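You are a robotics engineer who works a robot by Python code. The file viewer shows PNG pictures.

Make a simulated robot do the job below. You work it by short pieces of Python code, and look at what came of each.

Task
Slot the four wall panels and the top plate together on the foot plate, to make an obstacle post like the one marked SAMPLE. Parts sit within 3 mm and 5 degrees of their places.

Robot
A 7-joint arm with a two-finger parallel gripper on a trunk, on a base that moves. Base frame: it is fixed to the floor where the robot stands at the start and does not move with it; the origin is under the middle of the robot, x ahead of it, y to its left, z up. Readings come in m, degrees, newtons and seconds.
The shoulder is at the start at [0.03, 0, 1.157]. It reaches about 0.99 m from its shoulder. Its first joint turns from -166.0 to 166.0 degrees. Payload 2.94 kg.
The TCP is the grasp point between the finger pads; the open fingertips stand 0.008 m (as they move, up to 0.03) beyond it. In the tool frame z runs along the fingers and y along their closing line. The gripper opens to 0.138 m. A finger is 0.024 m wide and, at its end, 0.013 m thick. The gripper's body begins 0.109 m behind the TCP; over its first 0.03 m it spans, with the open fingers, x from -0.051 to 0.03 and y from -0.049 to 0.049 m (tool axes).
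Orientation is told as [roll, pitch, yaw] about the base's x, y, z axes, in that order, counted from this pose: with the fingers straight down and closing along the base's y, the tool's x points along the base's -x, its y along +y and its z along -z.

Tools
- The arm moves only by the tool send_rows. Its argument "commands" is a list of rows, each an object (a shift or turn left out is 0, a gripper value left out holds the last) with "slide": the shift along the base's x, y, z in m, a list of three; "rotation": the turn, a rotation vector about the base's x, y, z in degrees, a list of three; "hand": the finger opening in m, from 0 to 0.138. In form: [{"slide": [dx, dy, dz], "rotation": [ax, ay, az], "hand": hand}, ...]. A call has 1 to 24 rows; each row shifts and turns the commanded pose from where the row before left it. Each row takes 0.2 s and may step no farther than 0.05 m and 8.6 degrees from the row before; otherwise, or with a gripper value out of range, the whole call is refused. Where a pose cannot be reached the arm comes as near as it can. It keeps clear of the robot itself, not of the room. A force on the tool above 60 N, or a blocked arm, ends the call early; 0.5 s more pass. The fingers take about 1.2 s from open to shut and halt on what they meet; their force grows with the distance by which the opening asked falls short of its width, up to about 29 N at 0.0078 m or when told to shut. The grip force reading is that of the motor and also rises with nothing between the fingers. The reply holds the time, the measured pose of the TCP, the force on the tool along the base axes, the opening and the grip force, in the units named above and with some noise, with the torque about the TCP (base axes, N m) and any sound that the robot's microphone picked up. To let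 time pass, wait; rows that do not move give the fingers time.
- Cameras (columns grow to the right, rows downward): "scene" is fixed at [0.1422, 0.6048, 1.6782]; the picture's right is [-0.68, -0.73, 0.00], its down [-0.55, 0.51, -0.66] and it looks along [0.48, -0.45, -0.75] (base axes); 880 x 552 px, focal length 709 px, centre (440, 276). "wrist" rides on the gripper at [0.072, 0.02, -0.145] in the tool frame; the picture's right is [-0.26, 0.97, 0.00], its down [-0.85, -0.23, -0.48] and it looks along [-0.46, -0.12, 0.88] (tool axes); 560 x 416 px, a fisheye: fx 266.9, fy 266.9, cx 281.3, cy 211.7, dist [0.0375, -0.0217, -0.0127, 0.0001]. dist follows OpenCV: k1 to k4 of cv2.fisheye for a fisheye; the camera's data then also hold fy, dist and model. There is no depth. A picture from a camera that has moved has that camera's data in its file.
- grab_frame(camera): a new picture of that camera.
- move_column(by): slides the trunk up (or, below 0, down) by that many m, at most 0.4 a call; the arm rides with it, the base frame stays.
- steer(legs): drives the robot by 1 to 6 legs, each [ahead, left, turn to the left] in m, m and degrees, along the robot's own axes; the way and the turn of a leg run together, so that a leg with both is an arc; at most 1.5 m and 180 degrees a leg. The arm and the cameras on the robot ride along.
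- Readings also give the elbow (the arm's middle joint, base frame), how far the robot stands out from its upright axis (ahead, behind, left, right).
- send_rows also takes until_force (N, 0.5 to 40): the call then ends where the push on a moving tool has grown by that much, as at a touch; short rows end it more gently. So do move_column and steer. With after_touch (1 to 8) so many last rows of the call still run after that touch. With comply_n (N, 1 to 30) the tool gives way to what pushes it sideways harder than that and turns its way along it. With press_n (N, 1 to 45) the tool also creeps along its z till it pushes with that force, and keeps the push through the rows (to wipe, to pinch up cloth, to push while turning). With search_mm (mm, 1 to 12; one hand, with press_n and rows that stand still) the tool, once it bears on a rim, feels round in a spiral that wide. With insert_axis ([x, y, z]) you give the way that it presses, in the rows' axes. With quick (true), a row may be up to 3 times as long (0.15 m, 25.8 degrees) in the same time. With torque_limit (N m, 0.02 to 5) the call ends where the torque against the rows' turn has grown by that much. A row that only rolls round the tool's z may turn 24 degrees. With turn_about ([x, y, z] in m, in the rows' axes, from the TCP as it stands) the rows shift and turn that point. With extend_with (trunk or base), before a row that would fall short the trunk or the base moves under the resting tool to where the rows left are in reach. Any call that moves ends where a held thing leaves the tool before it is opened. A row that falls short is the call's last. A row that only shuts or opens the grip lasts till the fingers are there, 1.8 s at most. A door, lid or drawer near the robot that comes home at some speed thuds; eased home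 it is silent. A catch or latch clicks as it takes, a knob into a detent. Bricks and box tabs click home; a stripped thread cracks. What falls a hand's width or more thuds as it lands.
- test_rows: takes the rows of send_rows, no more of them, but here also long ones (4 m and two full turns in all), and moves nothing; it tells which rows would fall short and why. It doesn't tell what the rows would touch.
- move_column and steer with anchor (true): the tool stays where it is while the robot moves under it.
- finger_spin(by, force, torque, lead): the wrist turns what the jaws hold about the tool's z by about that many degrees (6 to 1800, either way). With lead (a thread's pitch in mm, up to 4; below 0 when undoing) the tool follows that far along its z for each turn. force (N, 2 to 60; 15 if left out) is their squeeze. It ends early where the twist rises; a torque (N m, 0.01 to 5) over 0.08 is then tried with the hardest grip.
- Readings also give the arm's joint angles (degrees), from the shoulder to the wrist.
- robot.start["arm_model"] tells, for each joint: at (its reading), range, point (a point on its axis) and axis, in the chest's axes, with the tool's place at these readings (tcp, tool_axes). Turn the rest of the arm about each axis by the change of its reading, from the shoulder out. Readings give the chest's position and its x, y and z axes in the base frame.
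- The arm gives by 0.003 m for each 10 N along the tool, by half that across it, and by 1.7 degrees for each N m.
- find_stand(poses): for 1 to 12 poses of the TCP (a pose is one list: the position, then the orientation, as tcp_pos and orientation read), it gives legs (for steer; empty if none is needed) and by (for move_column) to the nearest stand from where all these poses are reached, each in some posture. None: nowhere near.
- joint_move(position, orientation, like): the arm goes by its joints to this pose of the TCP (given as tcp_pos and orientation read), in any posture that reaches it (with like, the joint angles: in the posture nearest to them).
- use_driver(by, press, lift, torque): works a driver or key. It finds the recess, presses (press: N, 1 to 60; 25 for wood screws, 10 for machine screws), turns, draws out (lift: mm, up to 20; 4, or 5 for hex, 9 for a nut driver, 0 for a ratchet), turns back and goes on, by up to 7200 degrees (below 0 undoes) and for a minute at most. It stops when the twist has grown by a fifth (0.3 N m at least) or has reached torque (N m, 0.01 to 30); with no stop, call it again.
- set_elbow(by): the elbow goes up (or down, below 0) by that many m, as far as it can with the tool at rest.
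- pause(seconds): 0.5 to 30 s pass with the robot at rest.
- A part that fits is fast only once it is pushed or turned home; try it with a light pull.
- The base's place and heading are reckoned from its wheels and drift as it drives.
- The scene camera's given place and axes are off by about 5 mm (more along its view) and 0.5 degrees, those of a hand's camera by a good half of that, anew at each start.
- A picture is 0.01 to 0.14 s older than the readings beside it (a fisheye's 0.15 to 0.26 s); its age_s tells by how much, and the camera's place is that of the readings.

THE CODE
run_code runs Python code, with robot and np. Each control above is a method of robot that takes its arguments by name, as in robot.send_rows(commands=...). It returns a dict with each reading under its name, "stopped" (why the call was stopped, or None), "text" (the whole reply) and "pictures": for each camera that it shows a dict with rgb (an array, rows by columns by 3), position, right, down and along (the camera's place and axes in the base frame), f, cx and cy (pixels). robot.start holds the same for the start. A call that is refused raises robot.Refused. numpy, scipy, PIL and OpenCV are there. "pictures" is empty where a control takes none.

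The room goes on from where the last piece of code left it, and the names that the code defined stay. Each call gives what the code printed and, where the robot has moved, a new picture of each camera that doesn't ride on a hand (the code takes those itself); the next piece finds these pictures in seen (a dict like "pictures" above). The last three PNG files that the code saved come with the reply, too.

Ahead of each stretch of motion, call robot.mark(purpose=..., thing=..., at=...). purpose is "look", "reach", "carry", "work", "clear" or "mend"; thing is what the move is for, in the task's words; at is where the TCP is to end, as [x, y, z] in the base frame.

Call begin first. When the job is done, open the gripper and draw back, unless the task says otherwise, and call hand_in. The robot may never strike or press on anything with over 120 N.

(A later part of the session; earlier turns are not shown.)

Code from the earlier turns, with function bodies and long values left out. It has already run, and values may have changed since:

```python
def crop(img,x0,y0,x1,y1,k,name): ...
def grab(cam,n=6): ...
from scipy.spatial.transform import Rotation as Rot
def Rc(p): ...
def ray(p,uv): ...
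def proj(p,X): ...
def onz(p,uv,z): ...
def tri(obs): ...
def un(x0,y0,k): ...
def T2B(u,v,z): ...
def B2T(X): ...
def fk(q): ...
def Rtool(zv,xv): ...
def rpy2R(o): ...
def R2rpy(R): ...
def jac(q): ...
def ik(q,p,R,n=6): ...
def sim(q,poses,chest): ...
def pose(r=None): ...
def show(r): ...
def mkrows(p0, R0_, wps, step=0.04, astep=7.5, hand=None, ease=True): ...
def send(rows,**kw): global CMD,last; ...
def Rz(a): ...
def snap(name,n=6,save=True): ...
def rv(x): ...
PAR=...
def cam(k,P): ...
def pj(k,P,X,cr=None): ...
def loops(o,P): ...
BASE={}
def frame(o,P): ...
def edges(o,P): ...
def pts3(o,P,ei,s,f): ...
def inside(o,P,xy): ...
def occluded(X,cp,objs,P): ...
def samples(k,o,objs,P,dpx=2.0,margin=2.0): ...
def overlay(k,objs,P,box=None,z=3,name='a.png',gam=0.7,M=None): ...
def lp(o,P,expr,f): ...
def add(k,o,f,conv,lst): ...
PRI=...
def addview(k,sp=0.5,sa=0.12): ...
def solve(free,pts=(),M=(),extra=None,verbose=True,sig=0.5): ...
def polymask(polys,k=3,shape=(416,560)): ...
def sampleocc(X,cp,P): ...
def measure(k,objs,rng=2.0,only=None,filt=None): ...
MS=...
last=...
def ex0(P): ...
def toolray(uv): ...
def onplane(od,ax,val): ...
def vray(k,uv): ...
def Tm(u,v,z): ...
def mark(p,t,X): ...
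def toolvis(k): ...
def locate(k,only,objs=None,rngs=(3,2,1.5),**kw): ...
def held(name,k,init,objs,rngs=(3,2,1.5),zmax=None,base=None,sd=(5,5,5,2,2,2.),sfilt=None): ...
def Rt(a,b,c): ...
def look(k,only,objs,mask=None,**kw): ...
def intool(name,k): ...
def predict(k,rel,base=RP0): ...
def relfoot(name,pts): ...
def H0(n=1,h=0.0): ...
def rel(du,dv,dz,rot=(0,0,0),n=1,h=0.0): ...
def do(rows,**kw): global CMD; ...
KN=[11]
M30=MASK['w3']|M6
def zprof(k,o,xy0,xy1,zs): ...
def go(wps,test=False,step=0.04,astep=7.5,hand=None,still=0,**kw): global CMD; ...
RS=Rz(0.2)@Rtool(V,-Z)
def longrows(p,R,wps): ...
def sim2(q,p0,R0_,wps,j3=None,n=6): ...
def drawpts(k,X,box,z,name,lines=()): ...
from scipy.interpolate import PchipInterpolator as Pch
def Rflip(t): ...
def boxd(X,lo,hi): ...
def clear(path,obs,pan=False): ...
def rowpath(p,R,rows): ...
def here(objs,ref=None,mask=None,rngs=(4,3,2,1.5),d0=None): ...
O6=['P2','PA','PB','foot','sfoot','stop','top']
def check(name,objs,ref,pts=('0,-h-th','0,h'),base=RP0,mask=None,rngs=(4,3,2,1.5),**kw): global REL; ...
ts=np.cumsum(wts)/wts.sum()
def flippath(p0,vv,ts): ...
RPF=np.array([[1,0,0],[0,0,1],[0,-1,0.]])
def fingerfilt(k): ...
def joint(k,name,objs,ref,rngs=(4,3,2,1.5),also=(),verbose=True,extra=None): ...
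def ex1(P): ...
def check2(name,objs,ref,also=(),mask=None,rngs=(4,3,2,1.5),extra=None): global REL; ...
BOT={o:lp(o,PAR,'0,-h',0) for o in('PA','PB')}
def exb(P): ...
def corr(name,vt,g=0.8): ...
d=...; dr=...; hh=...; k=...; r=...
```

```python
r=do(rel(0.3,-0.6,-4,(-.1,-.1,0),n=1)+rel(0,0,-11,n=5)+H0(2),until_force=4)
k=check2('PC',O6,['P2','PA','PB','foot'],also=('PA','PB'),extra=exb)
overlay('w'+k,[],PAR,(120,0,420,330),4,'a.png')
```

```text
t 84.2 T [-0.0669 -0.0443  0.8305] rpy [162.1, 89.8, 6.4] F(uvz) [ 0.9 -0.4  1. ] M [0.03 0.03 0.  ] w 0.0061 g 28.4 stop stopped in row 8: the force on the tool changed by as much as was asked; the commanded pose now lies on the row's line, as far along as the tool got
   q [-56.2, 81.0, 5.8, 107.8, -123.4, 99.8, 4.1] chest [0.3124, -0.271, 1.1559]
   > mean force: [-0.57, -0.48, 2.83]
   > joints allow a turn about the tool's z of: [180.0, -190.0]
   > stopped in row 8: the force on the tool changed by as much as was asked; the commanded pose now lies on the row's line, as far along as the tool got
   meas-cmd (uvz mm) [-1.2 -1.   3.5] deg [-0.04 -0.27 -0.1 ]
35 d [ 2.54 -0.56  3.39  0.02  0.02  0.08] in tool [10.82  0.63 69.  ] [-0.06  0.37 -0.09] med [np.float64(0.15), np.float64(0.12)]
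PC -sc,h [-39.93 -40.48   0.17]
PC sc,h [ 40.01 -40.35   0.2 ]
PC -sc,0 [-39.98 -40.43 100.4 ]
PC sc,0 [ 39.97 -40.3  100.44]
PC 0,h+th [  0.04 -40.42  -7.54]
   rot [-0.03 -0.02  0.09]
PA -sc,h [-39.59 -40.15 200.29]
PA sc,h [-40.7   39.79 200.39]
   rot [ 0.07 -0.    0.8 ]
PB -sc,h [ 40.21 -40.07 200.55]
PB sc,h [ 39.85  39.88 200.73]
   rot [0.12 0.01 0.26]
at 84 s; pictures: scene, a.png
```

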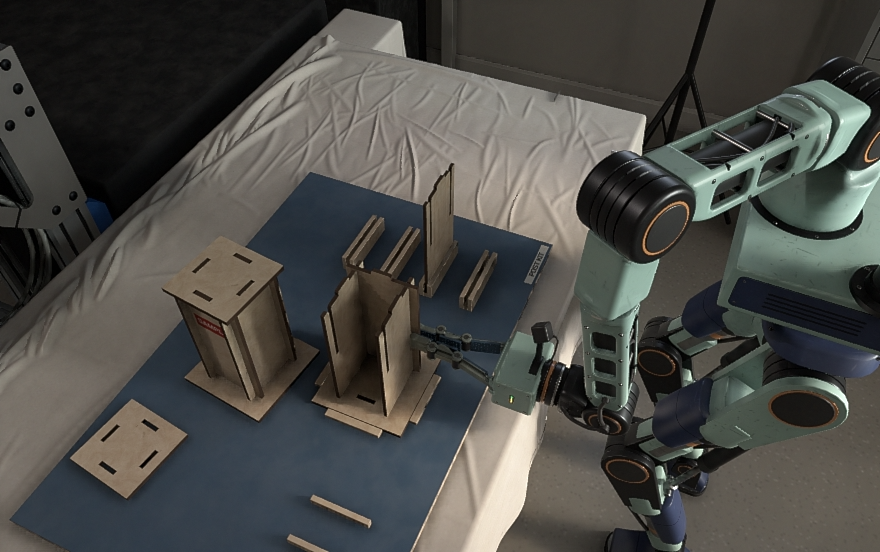

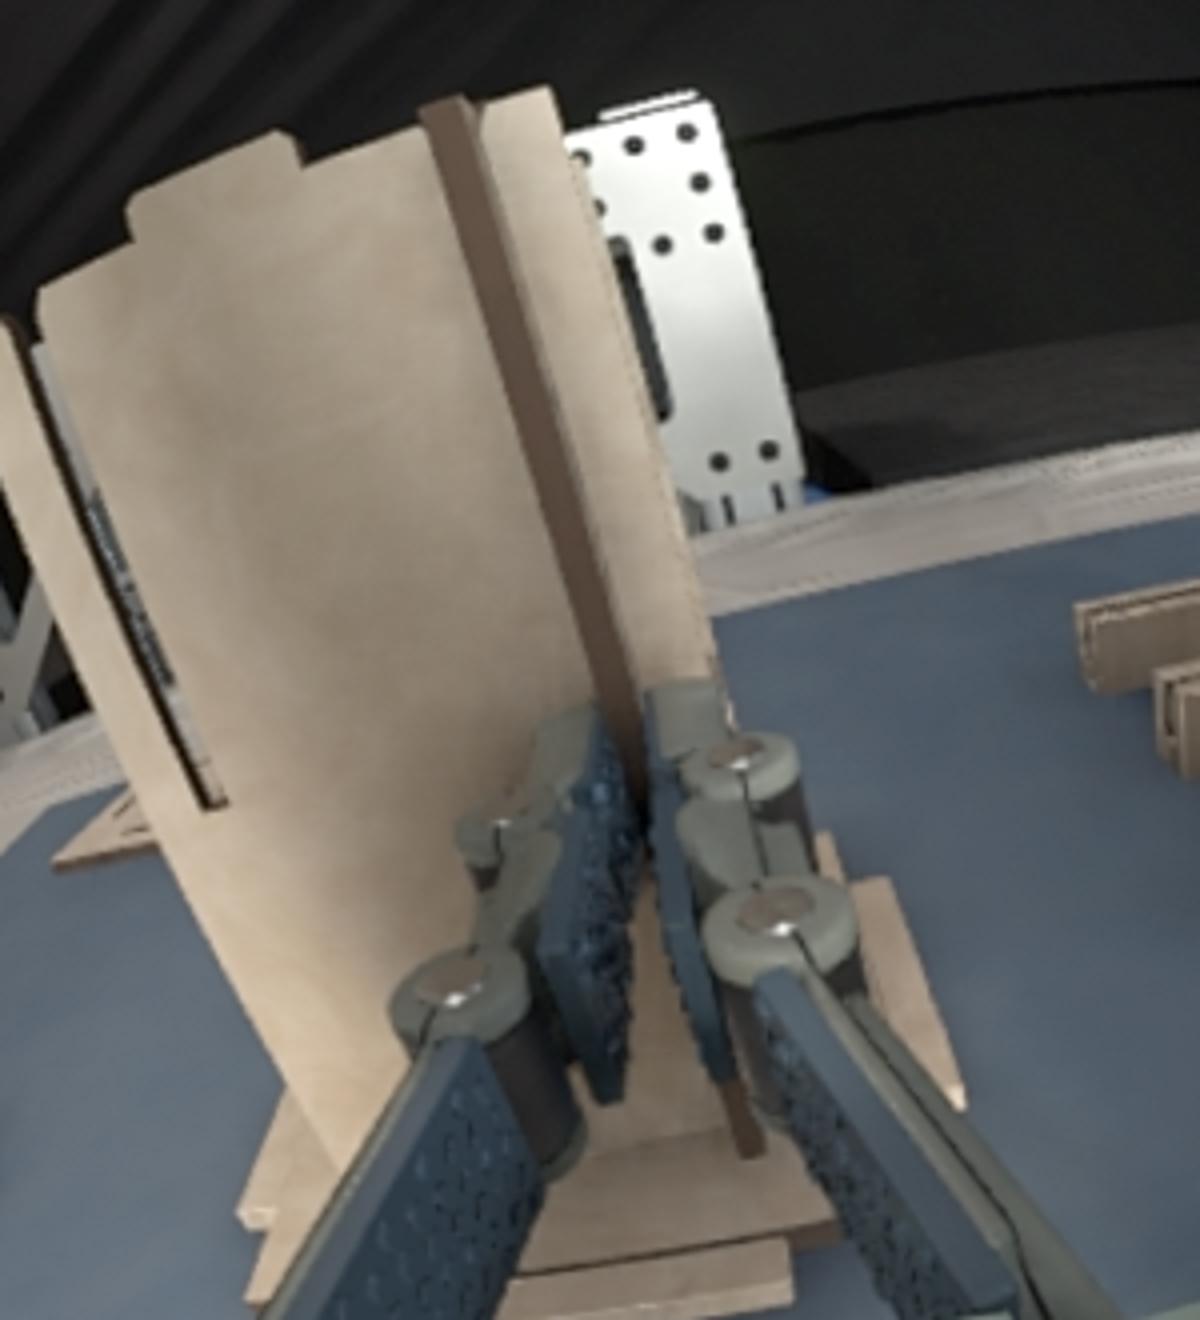

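```python
mark('clear','wall panel',Tm(-100,-44,833))
do(rel(0,0,1.2)+[{'hand':0.0135}]+rel(-8,0,0,h=0.0135)+rel(-22,0,3,h=0.0135))
def backpath(p0,ts):
    f=Pch([0,.25,.5,.75,.92,1],[B2T(p0)*1000,(-150,-150,925),(-150,-290,975),(-65,-375,960),(0,-372,893),(10,-360,862)])
    return [(Tm(*f(t)),Rflip(1-t)) for t in ts]
wts=np.ones(26);wts[0]=wts[-1]=.5;ts2=np.cumsum(wts)/wts.sum()
bp=backpath(pose()[0],ts2)+[(Tm(10,-348,853),RS)]
rows=longrows(*pose(),bp)
print(max(np.linalg.norm(x['slide']) for x in rows),max(np.linalg.norm(x['rotation']) for x in rows),clear(bp[:-1],['P2','post','sample','rack','table']))
print(robot.test_rows(commands=longrows(*pose(),bp[::2]+[(Tm(10,-324,851),RS),(Tm(10,-324,900),RS)]))['text'])
sim2(last['joint angles'],*pose(),bp[::2],j3=0.1,n=3)
```

```text
t 85.7 T [-0.0964 -0.0431  0.8352] rpy [173.2, 89.8, 17.5] F(uvz) [ 0.1 -0.5 -0.3] M [-0.01 -0.01 -0.01] w 0.0142 g 0.1 stop None
   q [-62.7, 80.4, 4.0, 110.3, -117.0, 98.6, 7.7] chest [0.3121, -0.2715, 1.1558]
   > joints allow a turn about the tool's z of: [170.0, -180.0]
   meas-cmd (uvz mm) [0.5 1.2 0.5] deg [ 0.04 -0.01  0.  ]
0.026464135521655857 8.04699904343586 {'P2': (30, 21), 'post': (23, 0), 'sample': (208, 0), 'rack': (84, 25), 'table': (29, 25)}
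every row is in reach
[-103.  -50.  844.] [ -63.   76.    5.  114. -114.   95.    7.] elbow [-338.  -30. 1211.] wrist [-374.  -41.  861.] 
[-127.  -82.  876.] [ -63.   60.    7.  126. -105.   79.    3.] elbow [-351.  -57. 1310.] wrist [-382.  -40.  960.] 
[-144. -117.  905.] [-59.  43.   8. 133. -97.  62.  -5.] elbow [-359. -117. 1396.] wrist [-364.  -52. 1050.] 
[-150. -155.  928.] [-49.  29.   8. 137. -86.  47. -21.] elbow [-368. -193. 1456.] wrist [-320.  -80. 1126.] 
[-150. -200.  949.] [-35.  18.   8. 137. -64.  34. -49.] elbow [-385. -265. 1490.] wrist [-262. -133. 1188.] 
[-150. -249.  967.] [-18.  12.   9. 135. -30.  31. -91.] elbow [-399. -313. 1503.] wrist [-203. -207. 1231.] 
[-150. -290.  975.] [  -2.   13.   10.  129.   -4.   38. -122.] elbow [-387. -342. 1501.] wrist [-149. -289. 1247.] 
[-136. -326.  973.] [  12.   20.   10.  120.   10.   50. -138.] elbow [-345. -378. 1483.] wrist [ -94. -379. 1237.] 
[-103. -359.  968.] [  21.   32.    9.  106.   17.   64. -144.] elbow [-292. -427. 1444.] wrist [ -36. -471. 1207.] 
[ -69. -375.  961.] [  27.   45.    9.   92.   24.   76. -146.] elbow [-251. -475. 1389.] wrist [   6. -545. 1159.] 
[ -35. -374.  939.] [  31.   58.   10.   80.   33.   85. -145.] elbow [-219. -512. 1319.] wrist [  30. -595. 1085.] 
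[  -5. -373.  901.] [  33.   73.   10.   68.   42.   93. -145.] elbow [-200. -540. 1230.] wrist [  37. -628.  986.] 
[   9. -364.  870.] [  34.   86.   11.   60.   52.   99. -146.] elbow [-199. -552. 1151.] wrist [  18. -635.  887.] 
[  10. -348.  853.] [  34.   89.   12.   59.   55.   99. -147.] elbow [-197. -547. 1127.] wrist [  11. -620.  853.]
at 86 s; pictures: scene
```

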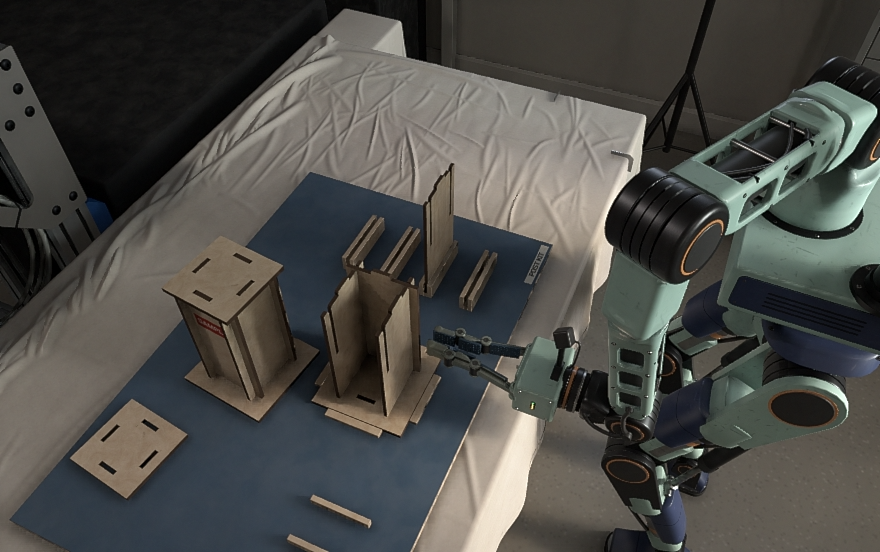

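```python
mark('reach','wall panel',Tm(10,-325,851))
rows=[dict(x,hand=0.028) for x in longrows(*pose(),bp)]
r=do(rows[:13])
if r['stopped'] is None:
    r=do([dict(x,hand=0.028) for x in longrows(*pose(),bp[13:])]+H0(3,0.028))
O7=['PA','PB','PC','foot','sfoot','stop','top']
k=here(O7+['P2'],['P2','PA','PB','PC','stop'],mask=M30,rngs=(5,4,3,2,1.5))
overlay('w'+k,O7+['P2'],PAR,(100,0,420,300),4,'a.png',M=MS['w'+k]);print(intool('P2',k))
```

```text
t 88.7 T [-0.1484 -0.2909  0.9732] rpy [0.2, 0.0, 158.7] F(uvz) [-0.8  0.4 -0.1] M [-0.03  0.    0.02] w 0.028 g 0.0 stop None
   q [21.1, 15.4, 34.4, 128.9, -13.8, 39.3, -112.6] chest [0.3118, -0.2715, 1.1558]
   > joints allow a turn about the tool's z of: [360.0, -110.0]
   meas-cmd (uvz mm) [ 1.6 -0.9 -1.8] deg [-0.   -0.    0.25]
t 92.1 T [ 0.0076 -0.3481  0.8524] rpy [50.5, -89.8, 63.7] F(uvz) [-0.5  0.3 -0.1] M [-0.01 -0.01  0.02] w 0.028 g 0.0 stop None
   q [46.8, 95.4, 37.6, 58.9, 29.1, 89.0, -136.2] chest [0.3118, -0.2715, 1.1558]
   > mean force: [0.46, 0.29, 0.11]
   > joints allow a turn about the tool's z of: [320.0, -60.0]
   meas-cmd (uvz mm) [-2.4 -0.1 -0.6] deg [-0.13  0.15  0.5 ]
w36 d [-1.14  2.96  5.2   0.07  0.1  -0.02] tcp vis [   6.83 -344.43  855.95] vis-read [-0.79  3.68  3.55] [ 0.03 -0.04 -0.12] med 0.16
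(array([11.5931, -4.1458, 91.3775]), array([[-0.0015, -1.    , -0.0022],
       [-0.0076,  0.0022, -1.    ],
       [ 1.    , -0.0015, -0.0076]]))
at 92 s; pictures: scene, a.png
```

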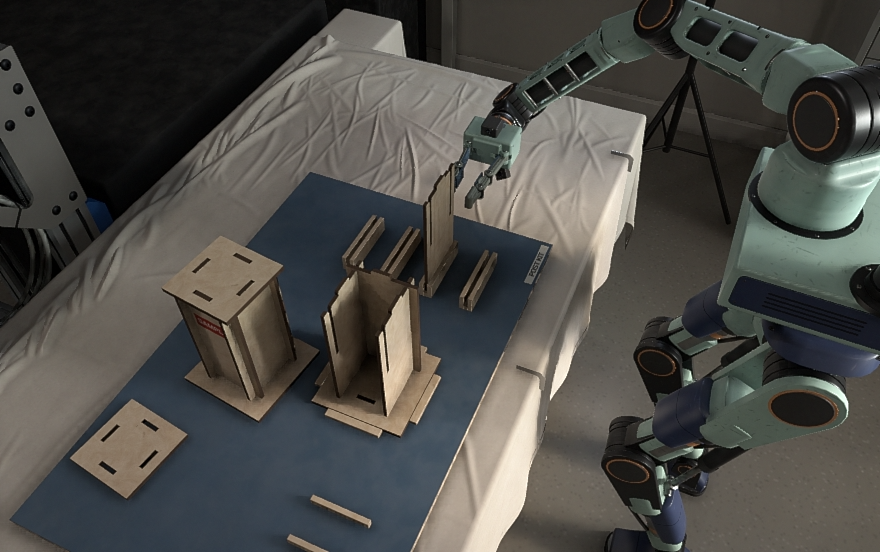

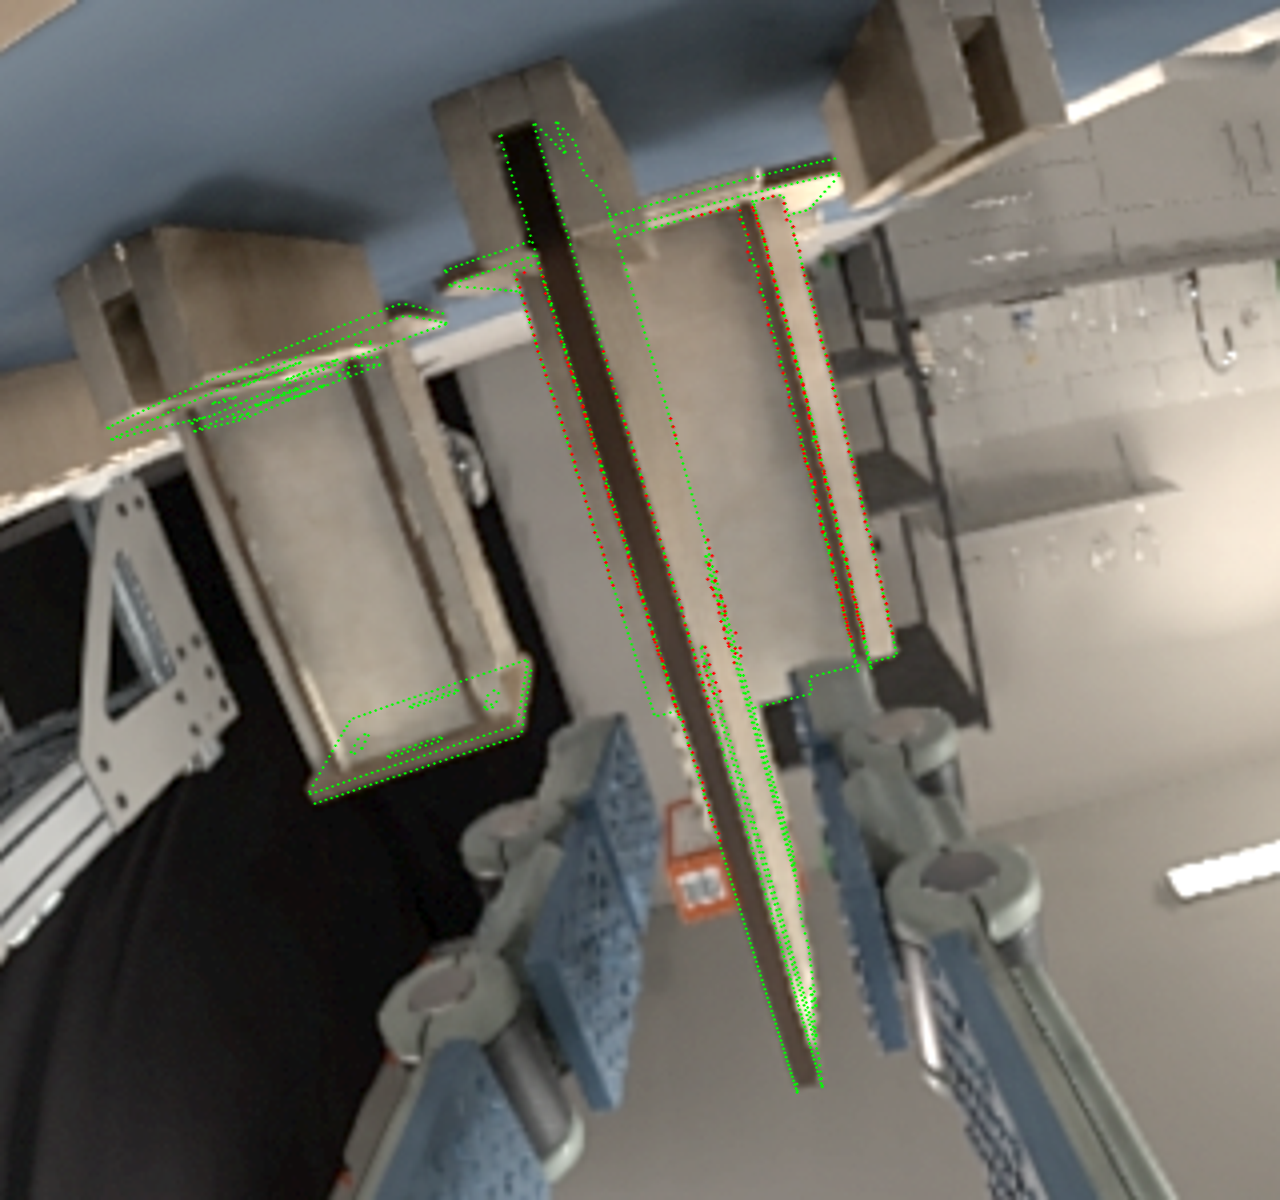

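```python
do(rel(3.6,21,-0.5,(0.05,-0.1,-0.4),n=3,h=0.028)+H0(2,0.028))
k=here(O7+['P2'],['P2','PA','PB','PC'],mask=M30);print(intool('P2',k))
```

```text
t 93.3 T [ 0.0119 -0.3274  0.8533] rpy [48.6, -89.7, 65.0] F(uvz) [-0.1 -1.2 -0.8] M [ 0.03 -0.   -0.02] w 0.028 g 0.0 stop None
   q [46.1, 95.0, 38.3, 61.6, 29.8, 85.8, -136.7] chest [0.3118, -0.2715, 1.1558]
   > mean force: [-0.39, 0.43, -0.25]
   > joints allow a turn about the tool's z of: [320.0, -60.0]
   meas-cmd (uvz mm) [ 0.7 -0.3  1.4] deg [-0.12  0.17 -0.2 ]
w37 d [ 0.3   2.71  4.1   0.01  0.02 -0.04] tcp vis [  11.15 -324.29  855.52] vis-read [-0.78  3.13  2.22] [ 0.06 -0.06 -0.04] med 0.17
(array([11.1549,  1.003 , 71.2763]), array([[-0.0023, -1.    , -0.0032],
       [ 0.0014,  0.0032, -1.    ],
       [ 1.    , -0.0023,  0.0014]]))
at 93 s; pictures: scene
```

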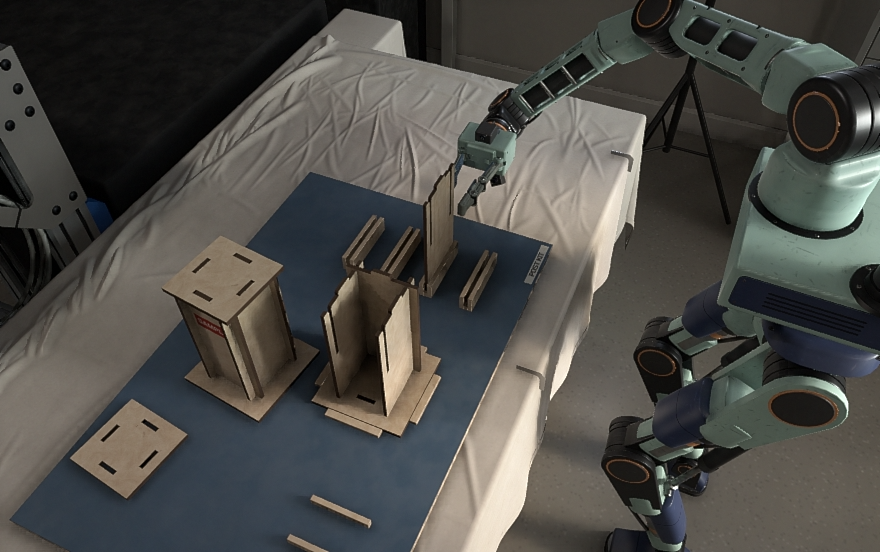

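```python
REL=intool('P2',k)
do([{'hand':0.0}]+H0(1))
mark('carry','wall panel',Tm(-68,37,830))
do(rel(-1,0,48,n=7)+H0(2),until_force=6)
k=check('PD',O7,['PA','PB','PC'],sfilt=lambda o,X,*a:(X[:,2]>780)&((X[:,1]>-285)|(np.abs(X[:,2]-900)>35)))
fl=flippath(pose()[0],37,ts)+[(Tm(-69.5,36,1063),Rflip(1)),(Tm(-69.5,36,1050),Rflip(1))]
print(clear(fl[:30],['post','sample','rack','table'],True))
rows=longrows(*pose(),fl);print(max(np.linalg.norm(x['slide']) for x in rows))
print(robot.test_rows(commands=longrows(*pose(),fl[1::2]+[(Tm(-69.5,37,828),Rflip(1))]))['text'])
```

```text
t 94.2 T [ 0.0119 -0.3274  0.8534] rpy [43.0, -89.7, 70.6] F(uvz) [-0.3 -0.4  0.9] M [-0.01 -0.04 -0.03] w 0.0058 g 28.5 stop None
   q [46.2, 95.0, 38.3, 61.6, 29.8, 85.7, -136.7] chest [0.3118, -0.2715, 1.1558]
   > mean force: [-0.21, -0.05, 0.42]
   > joints allow a turn about the tool's z of: [320.0, -60.0]
   meas-cmd (uvz mm) [0.  0.  0.1] deg [-0.02 -0.02  0.  ]
t 96.7 T [ 0.0113 -0.3265  0.9003] rpy [-168.0, -89.9, -78.4] F(uvz) [ 0.   0.1 -0.6] M [-0.07 -0.02 -0.01] w 0.0058 g 28.8 stop None
   q [48.6, 88.9, 40.0, 69.0, 30.9, 83.8, -135.5] chest [0.3119, -0.2715, 1.1558]
   > mean force: [-0.23, -0.13, -0.62]
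   > joints allow a turn about the tool's z of: [320.0, -70.0]
   meas-cmd (uvz mm) [ 0.4  0.9 -1.1] deg [ 0.32 -0.22 -0.  ]
w38 d [ 1.7   1.41  2.68 -0.01  0.02 -0.05] tcp vis [  10.36 -325.45  903.56] vis-read [-0.99  1.05  3.26] [ 0.14 -0.1  -0.07] med 0.17
PD [   9.72 -253.35  891.99    0.39   -0.06    0.49] +- [0.06 0.28 0.24 0.21 0.04 0.07]
cost 29.197168398177357 460
in tool [11.87  0.63 72.05] [[-0.0028, -1.0, 0.0009], [0.008, -0.001, -1.0], [1.0, -0.0028, 0.008]]
PD 0,-h-th [   4.43 -249.13   41.01]
PD 0,h [   4.19 -250.56  249.21]
   rot [ 0.39 -0.07  0.27]
{'post': (14, 25), 'sample': (80, 29), 'rack': (13, 0), 'table': (45, 0)}
0.051017999749827764
every row is in reach
at 97 s; pictures: scene
```

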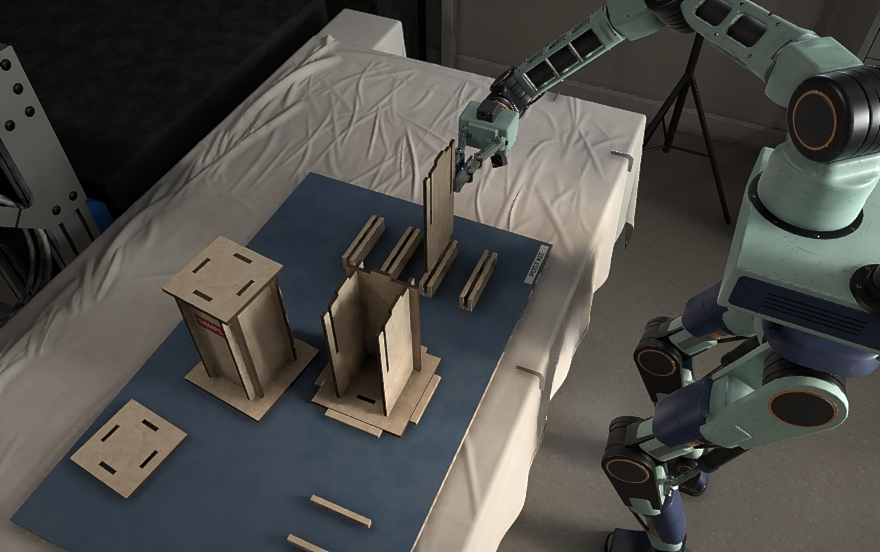

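```python
def flippath2(p0,vv,ts):
    u0,v0,z0=B2T(p0)*1000
    f=Pch([0,.2,.5,.75,.9,1],[(u0,v0,z0),(-35,-320,975),(-115,-225,1040),(-125,-105,1112),(-100,vv-50,1112),(-71,vv,1078)])
    return [(Tm(*f(t)),Rflip(t)) for t in ts]
RE=Rz(0.6)@Rflip(1)
fl=flippath2(pose()[0],36,ts)+[(Tm(-70.5,36,1062),RE),(Tm(-70.5,36,1048),RE)]
cl=clear(fl[:30],['post','sample','rack','table'],True);print(cl)
rows=[dict(x,hand=0.0) for x in longrows(*pose(),fl)];mx=max(np.linalg.norm(x['slide']) for x in rows)
t=robot.test_rows(commands=longrows(*pose(),fl[1::2]+[(Tm(-69.5,37,828),Rflip(1))]))['text'];print(mx,t)
if cl['post'][0]>22 and mx<.05 and t.startswith('every'):
    r=do(rows[:15])
    if r['stopped'] is None and r['gripper_width']>0.004:
        r=do([dict(x,hand=0.0) for x in longrows(*pose(),fl[15:])]+H0(3))
        BASE['PD']=RPF
        k=check2('PD',O7,['PA','PB','PC','stop','top'],rngs=(5,4,3,2,1.5))
        overlay('w'+k,O7+['PD'],PAR,(120,0,480,360),4,'a.png',M=MS['w'+k])
        overlay('s'+k,O7+['PD'],PAR,(270,150,450,420),5,'b.png',M=MS['s'+k])
```

```text
{'post': (15, 24), 'sample': (81, 29), 'rack': (12, 0), 'table': (44, 0)}
0.025138095755086787 every row is in reach
at 97 s; pictures: scene
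```

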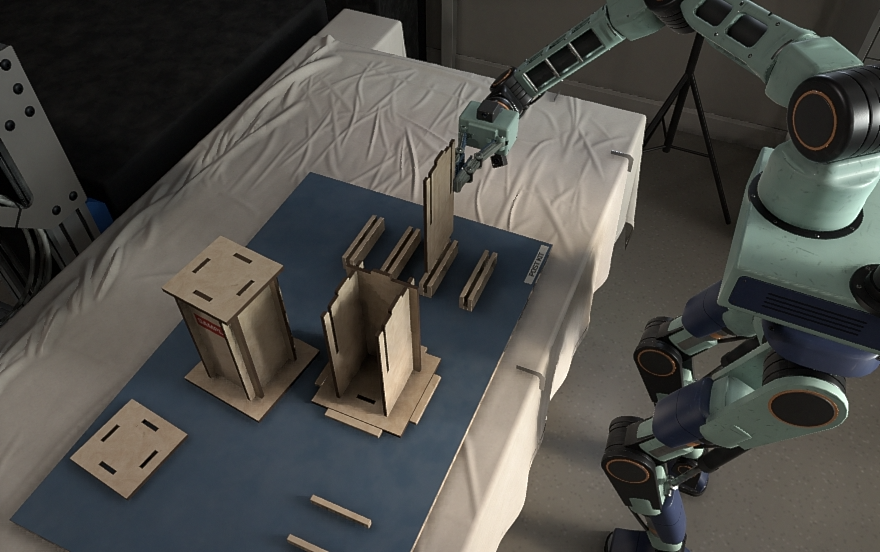

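```python
def flippath2(p0,vv,ts):
    u0,v0,z0=B2T(p0)*1000
    f=Pch([0,.2,.5,.75,.9,1],[(u0,v0,z0),(-35,-320,975),(-115,-225,1050),(-128,-105,1127),(-102,vv-50,1122),(-71,vv,1080)])
    return [(Tm(*f(t)),Rflip(t)) for t in ts]
fl=flippath2(pose()[0],36,ts)+[(Tm(-70.5,36,1062),RE),(Tm(-70.5,36,1048),RE)]
cl=clear(fl[:30],['post','sample','rack','table'],True);print(cl)
rows=[dict(x,hand=0.0) for x in longrows(*pose(),fl)];mx=max(np.linalg.norm(x['slide']) for x in rows)
t=robot.test_rows(commands=longrows(*pose(),fl[1::2]+[(Tm(-69.5,37,828),Rflip(1))]))['text'];print(mx,t)
if cl['post'][0]>22 and mx<.05 and t.startswith('every'):
    r=do(rows[:15])
    if r['stopped'] is None and r['gripper_width']>0.004:
        r=do([dict(x,hand=0.0) for x in longrows(*pose(),fl[15:])]+H0(3))
        BASE['PD']=RPF
        k=check2('PD',O7,['PA','PB','PC','stop','top'],rngs=(5,4,3,2,1.5))
        overlay('w'+k,O7+['PD'],PAR,(120,0,480,360),4,'a.png',M=MS['w'+k])
        overlay('s'+k,O7+['PD'],PAR,(270,150,450,420),5,'b.png',M=MS['s'+k])
```

```text
{'post': (28, 24), 'sample': (82, 29), 'rack': (12, 0), 'table': (44, 0)}
0.027335610512129384 every row is in reach
t 100.2 T [-0.114  -0.2255  1.0515] rpy [-0.1, 0.0, 158.4] F(uvz) [ 0.7  0.1 -0.6] M [0.04 0.01 0.02] w 0.0058 g 28.4 stop None
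   q [17.4, 13.9, 40.4, 115.5, -11.0, 54.3, -107.1] chest [0.3119, -0.2718, 1.1558]
   > joints allow a turn about the tool's z of: [290.0, -110.0]
   meas-cmd (uvz mm) [ 1.  -0.5  1.5] deg [ 0.21 -0.21 -0.05]
t 104.3 T [-0.0716  0.0354  1.047 ] rpy [123.2, 90.1, -33.1] F(uvz) [ 0.4  0.2 -1.1] M [ 0.02  0.05 -0.01] w 0.0058 g 28.3 stop None
   q [-45.1, 51.5, 27.3, 117.2, -122.9, 100.9, -23.2] chest [0.3129, -0.2718, 1.1563]
   > mean force: [0.08, -0.36, -0.7]
   > joints allow a turn about the tool's z of: [200.0, -160.0]
   meas-cmd (uvz mm) [-1.1 -0.6 -1. ] deg [ 0.08  0.06 -0.1 ]
39 d [ 3.08  0.56  1.71 -0.04 -0.01 -0.17] in tool [11.87  1.05 71.19] [-0.22  0.7  -0.08] med [np.float64(0.15), np.float64(0.12)]
PD -sc,h [-43.42  39.22 219.32]
PD sc,h [ 36.51  38.08 219.  ]
PD -sc,0 [-43.01  39.23 319.56]
PD sc,0 [ 36.92  38.09 319.23]
PD 0,h+th [ -3.49  38.65 211.43]
   rot [-0.01  0.23 -0.82]
at 104 s; pictures: scene, a.png, b.png
```

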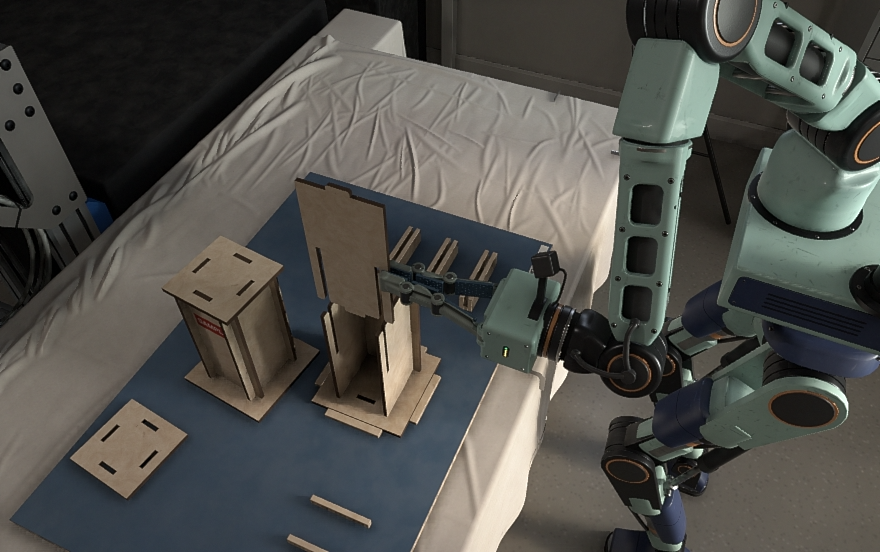

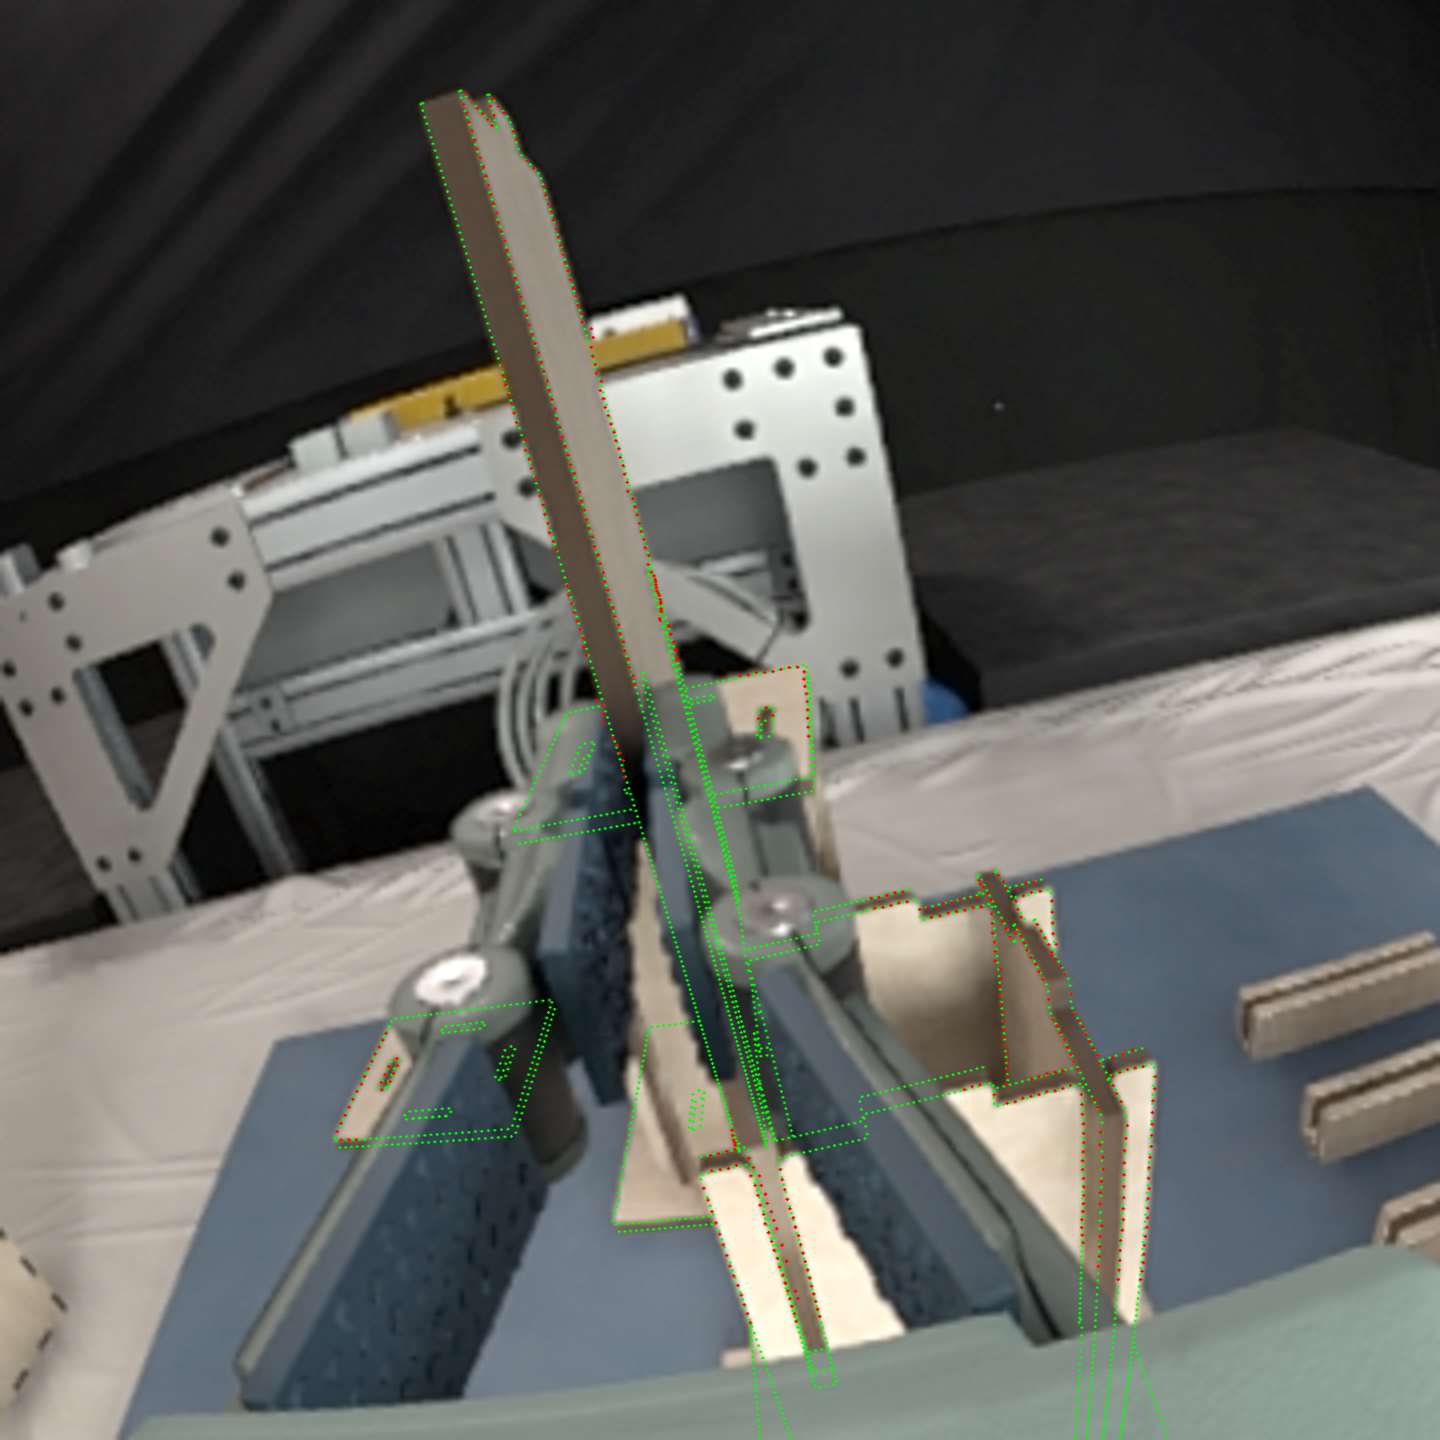

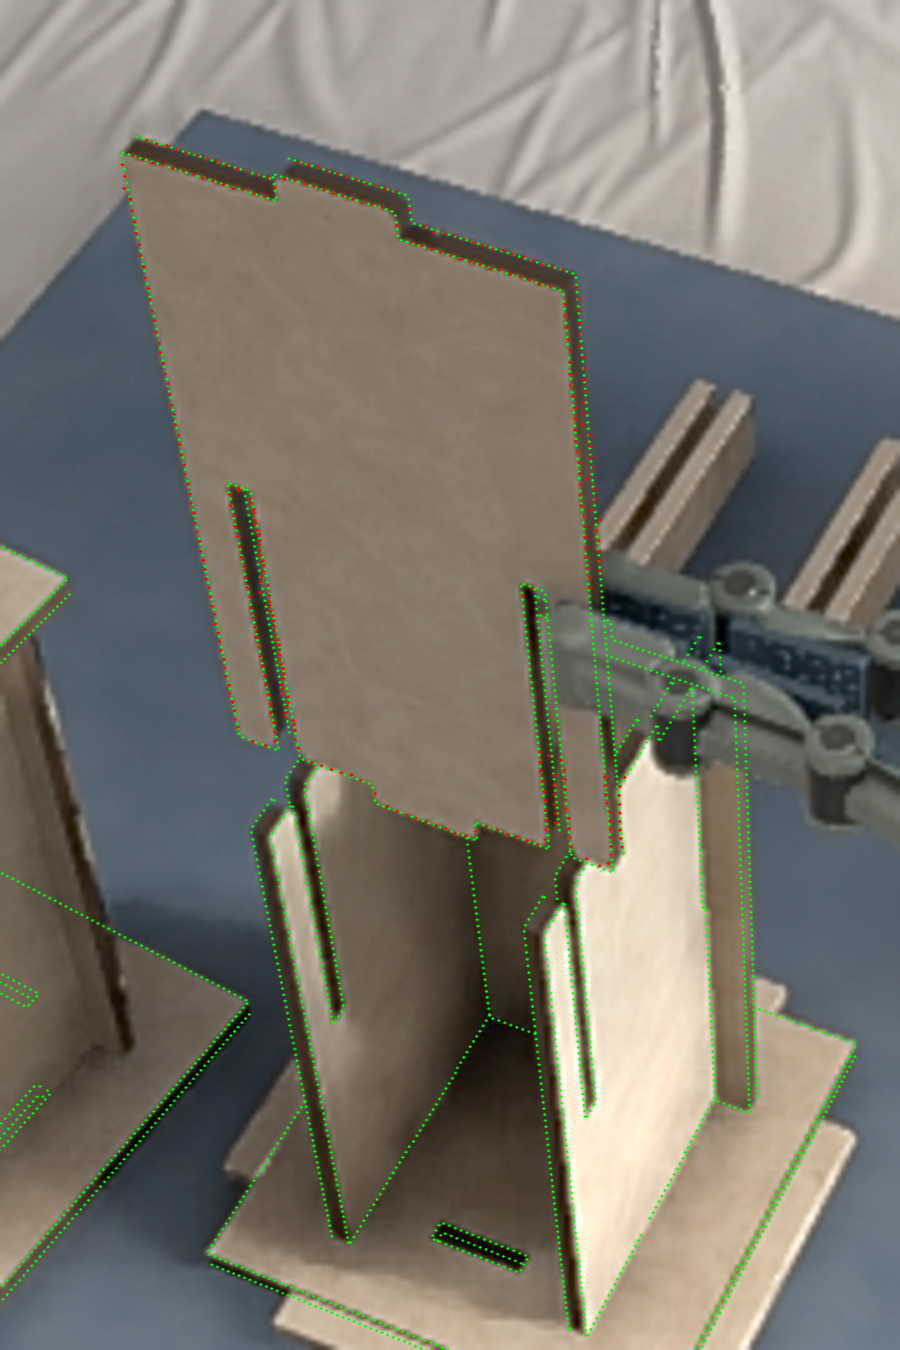

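```python
d,dr,hh=corr('PD',39.9,0.9);print(d,dr,hh)
do(rel(d[0],d[1],-14,dr,n=3)+H0(2))
k=check2('PD',O7,['PA','PB','PC','stop','top'],also=('PA','PB'),extra=exb)
```

```text
[ 2.5914  0.2061 -0.262 ] [ 0.0066 -0.211   0.7352] 219.15908767904205
t 105.6 T [-0.068   0.0347  1.0334] rpy [-159.4, 89.5, 44.8] F(uvz) [-0.2  0.1 -0.6] M [-0.03  0.07 -0.02] w 0.0058 g 28.5 stop None
   q [-45.4, 53.7, 26.0, 116.6, -124.3, 101.3, -21.5] chest [0.3129, -0.2718, 1.1563]
   > mean force: [-0.24, -0.23, -1.1]
   > joints allow a turn about the tool's z of: [200.0, -160.0]
   meas-cmd (uvz mm) [ 1.  -0.9  0.4] deg [ 0.09 -0.31 -0.24]
40 d [ 2.11  0.66  1.83  0.01  0.03 -0.1 ] in tool [11.86  1.01 71.16] [-0.14  0.66 -0.1 ] med [np.float64(0.15), np.float64(0.13)]
PD -sc,h [-39.54  38.21 203.89]
PD sc,h [ 40.41  37.75 203.96]
PD -sc,0 [-39.63  37.84 304.13]
PD sc,0 [ 40.32  37.39 304.2 ]
PD 0,h+th [  0.44  38.01 196.2 ]
   rot [ 0.21 -0.05 -0.33]
PA -sc,h [-39.74 -40.29 200.51]
PA sc,h [-40.6   39.65 200.69]
   rot [0.13 0.07 0.61]
PB -sc,h [ 39.84 -40.06 200.51]
PB sc,h [ 39.7   39.89 200.67]
   rot [ 0.11 -0.07  0.1 ]
at 106 s; pictures: scene
```

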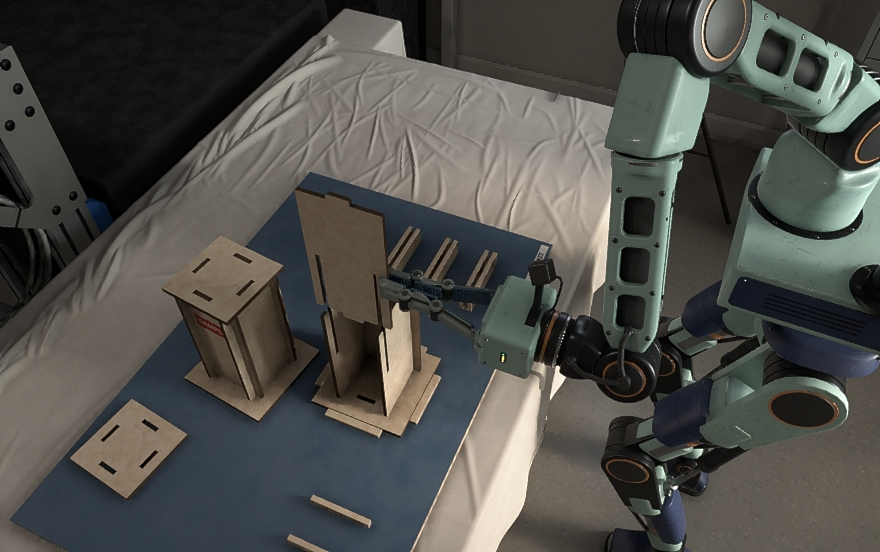

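```python
r=do(rel(-0.7,1.5,-2,(-.1,0,0.2),n=1)+rel(0,0,-21,n=6)+H0(2),until_force=3)
k=check2('PD',O7,['PA','PB','PC','stop','top'],also=('PA','PB'),extra=exb)
```

```text
t 107.6 T [-0.0699  0.0381  1.0099] rpy [-168.9, 89.8, 35.6] F(uvz) [-0.2 -0.  -0.3] M [-0.01  0.05 -0.01] w 0.0058 g 28.7 stop None
   q [-48.6, 56.4, 22.2, 115.0, -123.8, 100.1, -18.7] chest [0.3129, -0.2719, 1.1568]
   > mean force: [0.13, -0.24, -1.12]
   > joints allow a turn about the tool's z of: [200.0, -160.0]
   meas-cmd (uvz mm) [-1.2  1.9 -0.5] deg [-0.04  0.27  0.1 ]
41 d [ 2.26 -1.47  2.28 -0.17 -0.15  0.11] in tool [10.45  0.78 72.13] [-0.3   0.71 -0.24] med [np.float64(0.2), np.float64(0.15)]
PD -sc,h [-39.71  40.91 179.6 ]
PD sc,h [ 40.24  41.23 179.47]
PD -sc,0 [-39.54  40.7  279.83]
PD sc,0 [ 40.4   41.03 279.7 ]
PD 0,h+th [  0.25  41.08 171.8 ]
   rot [0.12 0.09 0.23]
PA -sc,h [-40.15 -40.05 200.55]
PA sc,h [-40.81  39.89 200.6 ]
   rot [ 0.04 -0.04  0.47]
PB -sc,h [ 39.87 -40.42 200.39]
PB sc,h [ 39.79  39.53 200.67]
   rot [ 0.2  -0.04  0.05]
at 108 s; pictures: scene
```

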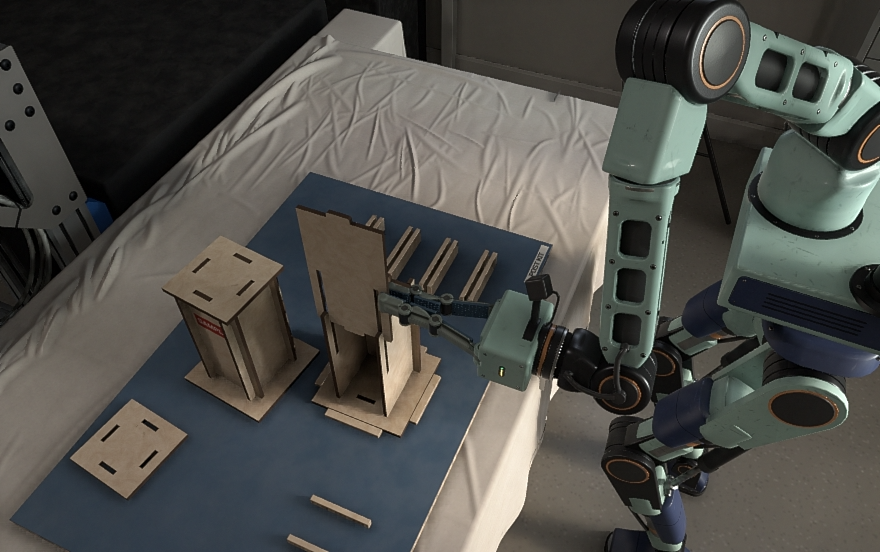

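```python
mark('work','wall panel',Tm(-69,37,830))
d,dr,hh=corr('PD',39.9,0.6);print(d,dr,hh)
r=do(rel(d[0],d[1],-20,dr,n=4)+rel(0,0,-50,n=10)+H0(2),until_force=4)
k=check2('PD',O7,['PA','PB','PC','stop','top'],also=('PA','PB'),extra=exb)
```

```text
[-0.369  -0.4176 -0.0707] [-0.0695 -0.0569 -0.1391] 179.53138223579845
t 111.0 T [-0.0705  0.0365  0.9398] rpy [124.6, 89.6, -31.0] F(uvz) [-0.4 -0.9 -1.1] M [-0.    0.02 -0.01] w 0.0058 g 27.6 stop None
   q [-53.4, 65.8, 16.3, 109.5, -123.3, 99.9, -13.0] chest [0.3129, -0.2719, 1.1558]
   > mean force: [-0.04, -0.16, -0.93]
   > joints allow a turn about the tool's z of: [200.0, -170.0]
   meas-cmd (uvz mm) [-0.2 -1.2 -0.1] deg [-0.3   0.02  0.04]
42 d [ 0.89  0.39  2.65 -0.03 -0.01 -0.02] in tool [10.55  0.9  71.88] [-0.2   0.72 -0.16] med [np.float64(0.18), np.float64(0.15)]
PD -sc,h [-40.72  39.22 110.89]
PD sc,h [ 39.22  39.39 110.89]
PD -sc,0 [-40.73  39.7  211.12]
PD sc,0 [ 39.21  39.87 211.13]
PD 0,h+th [ -0.75  39.27 103.16]
   rot [-0.27 -0.01  0.13]
PA -sc,h [-40.09 -40.34 200.39]
PA sc,h [-40.51  39.6  200.52]
   rot [0.09 0.04 0.3 ]
PB -sc,h [ 39.45 -39.31 200.84]
PB sc,h [ 38.91  40.63 200.71]
   rot [-0.09 -0.2   0.39]
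at 111 s; pictures: scene
```

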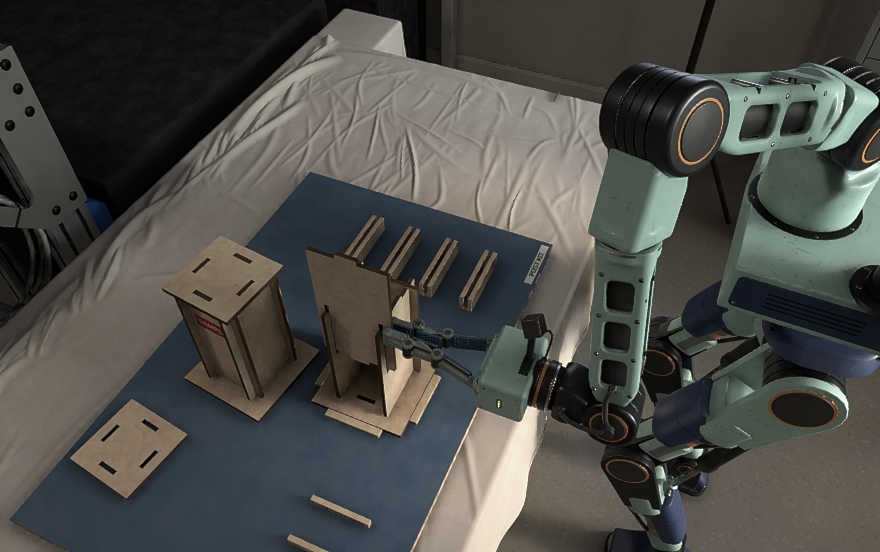

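```python
d,dr,hh=corr('PD',39.9,0.6);print(d,dr,hh)
r=do(rel(d[0],d[1],-8,dr,n=2)+rel(0,0,-42,n=9)+H0(2),until_force=4)
k=check2('PD',O7,['PA','PB','PC','stop','top','foot'],also=('PA','PB'),extra=exb)
if r['stopped'] is None:
    d,dr,hh=corr('PD',39.9,0.6);print(d,dr,hh)
    r=do(rel(d[0],d[1],-15,dr,n=3)+rel(0,0,-(hh-15-13),n=7)+H0(2),until_force=4)
    k=check2('PD',O7,['PA','PB','PC','top','foot'],also=('PA','PB'),extra=exb)
```

```text
[0.3345 0.1963 0.003 ] [ 0.164   0.0036 -0.0763] 110.88884564382279
t 113.8 T [-0.0702  0.037   0.8896] rpy [125.3, 89.6, -30.2] F(uvz) [ 0.5 -0.3 -0.4] M [ 0.01  0.06 -0.04] w 0.0058 g 28.4 stop None
   q [-56.7, 73.3, 12.4, 103.6, -122.4, 98.6, -9.6] chest [0.3115, -0.2719, 1.1563]
   > mean force: [0.5, 0.07, -0.88]
   > joints allow a turn about the tool's z of: [190.0, -170.0]
   meas-cmd (uvz mm) [-0.   0.2 -0.2] deg [-0.16 -0.01  0.18]
43 d [ 1.56 -1.17  2.02  0.06  0.06  0.05] in tool [11.12  0.78 71.86] [-0.23  0.6  -0.18] med [np.float64(0.24), np.float64(0.11)]
PD -sc,h [-40.71  40.13  60.24]
PD sc,h [39.23 40.42 60.19]
PD -sc,0 [-40.65  40.53 160.47]
PD sc,0 [ 39.29  40.82 160.43]
PD 0,h+th [-0.74 40.25 52.49]
   rot [-0.23  0.03  0.21]
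PA -sc,h [-40.03 -39.76 200.5 ]
PA sc,h [-40.25  40.19 200.43]
   rot [-0.05  0.12  0.16]
PB -sc,h [ 39.21 -39.06 200.69]
PB sc,h [ 38.79  40.88 200.48]
   rot [-0.15 -0.26  0.3 ]
[ 0.2913 -0.2823 -0.0262] [ 0.1368 -0.0197 -0.1254] 60.21416293424819
t 116.4 T [-0.0673  0.0371  0.841 ] rpy [-112.1, 89.9, 92.3] F(uvz) [-0.2 -0.4 -1.1] M [-0.02  0.04 -0.05] w 0.0058 g 27.6 stop None
   q [-57.7, 80.4, 11.2, 97.3, -122.8, 98.1, -7.8] chest [0.3115, -0.2719, 1.1563]
   > mean force: [0.11, -0.53, -0.56]
   > joints allow a turn about the tool's z of: [190.0, -170.0]
   meas-cmd (uvz mm) [ 2.6  0.4 -1.4] deg [0.28 0.22 0.03]
44 d [ 1.72  0.03  2.62  0.03 -0.01  0.1 ] in tool [10.69  0.84 71.93] [-0.28  0.63 -0.12] med [np.float64(0.21), np.float64(0.11)]
PD -sc,h [-39.82  40.92  12.64]
PD sc,h [40.12 40.97 12.3 ]
PD -sc,0 [-39.4   40.47 112.88]
PD sc,0 [ 40.55  40.52 112.54]
PD 0,h+th [ 0.12 40.98  4.74]
   rot [0.26 0.24 0.04]
PA -sc,h [-40.18 -39.95 200.28]
PA sc,h [-39.85  39.99 200.29]
   rot [ 0.    0.11 -0.23]
PB -sc,h [ 40.03 -39.15 200.54]
PB sc,h [ 39.99  40.79 200.43]
   rot [-0.08  0.01  0.03]
at 116 s; pictures: scene
```

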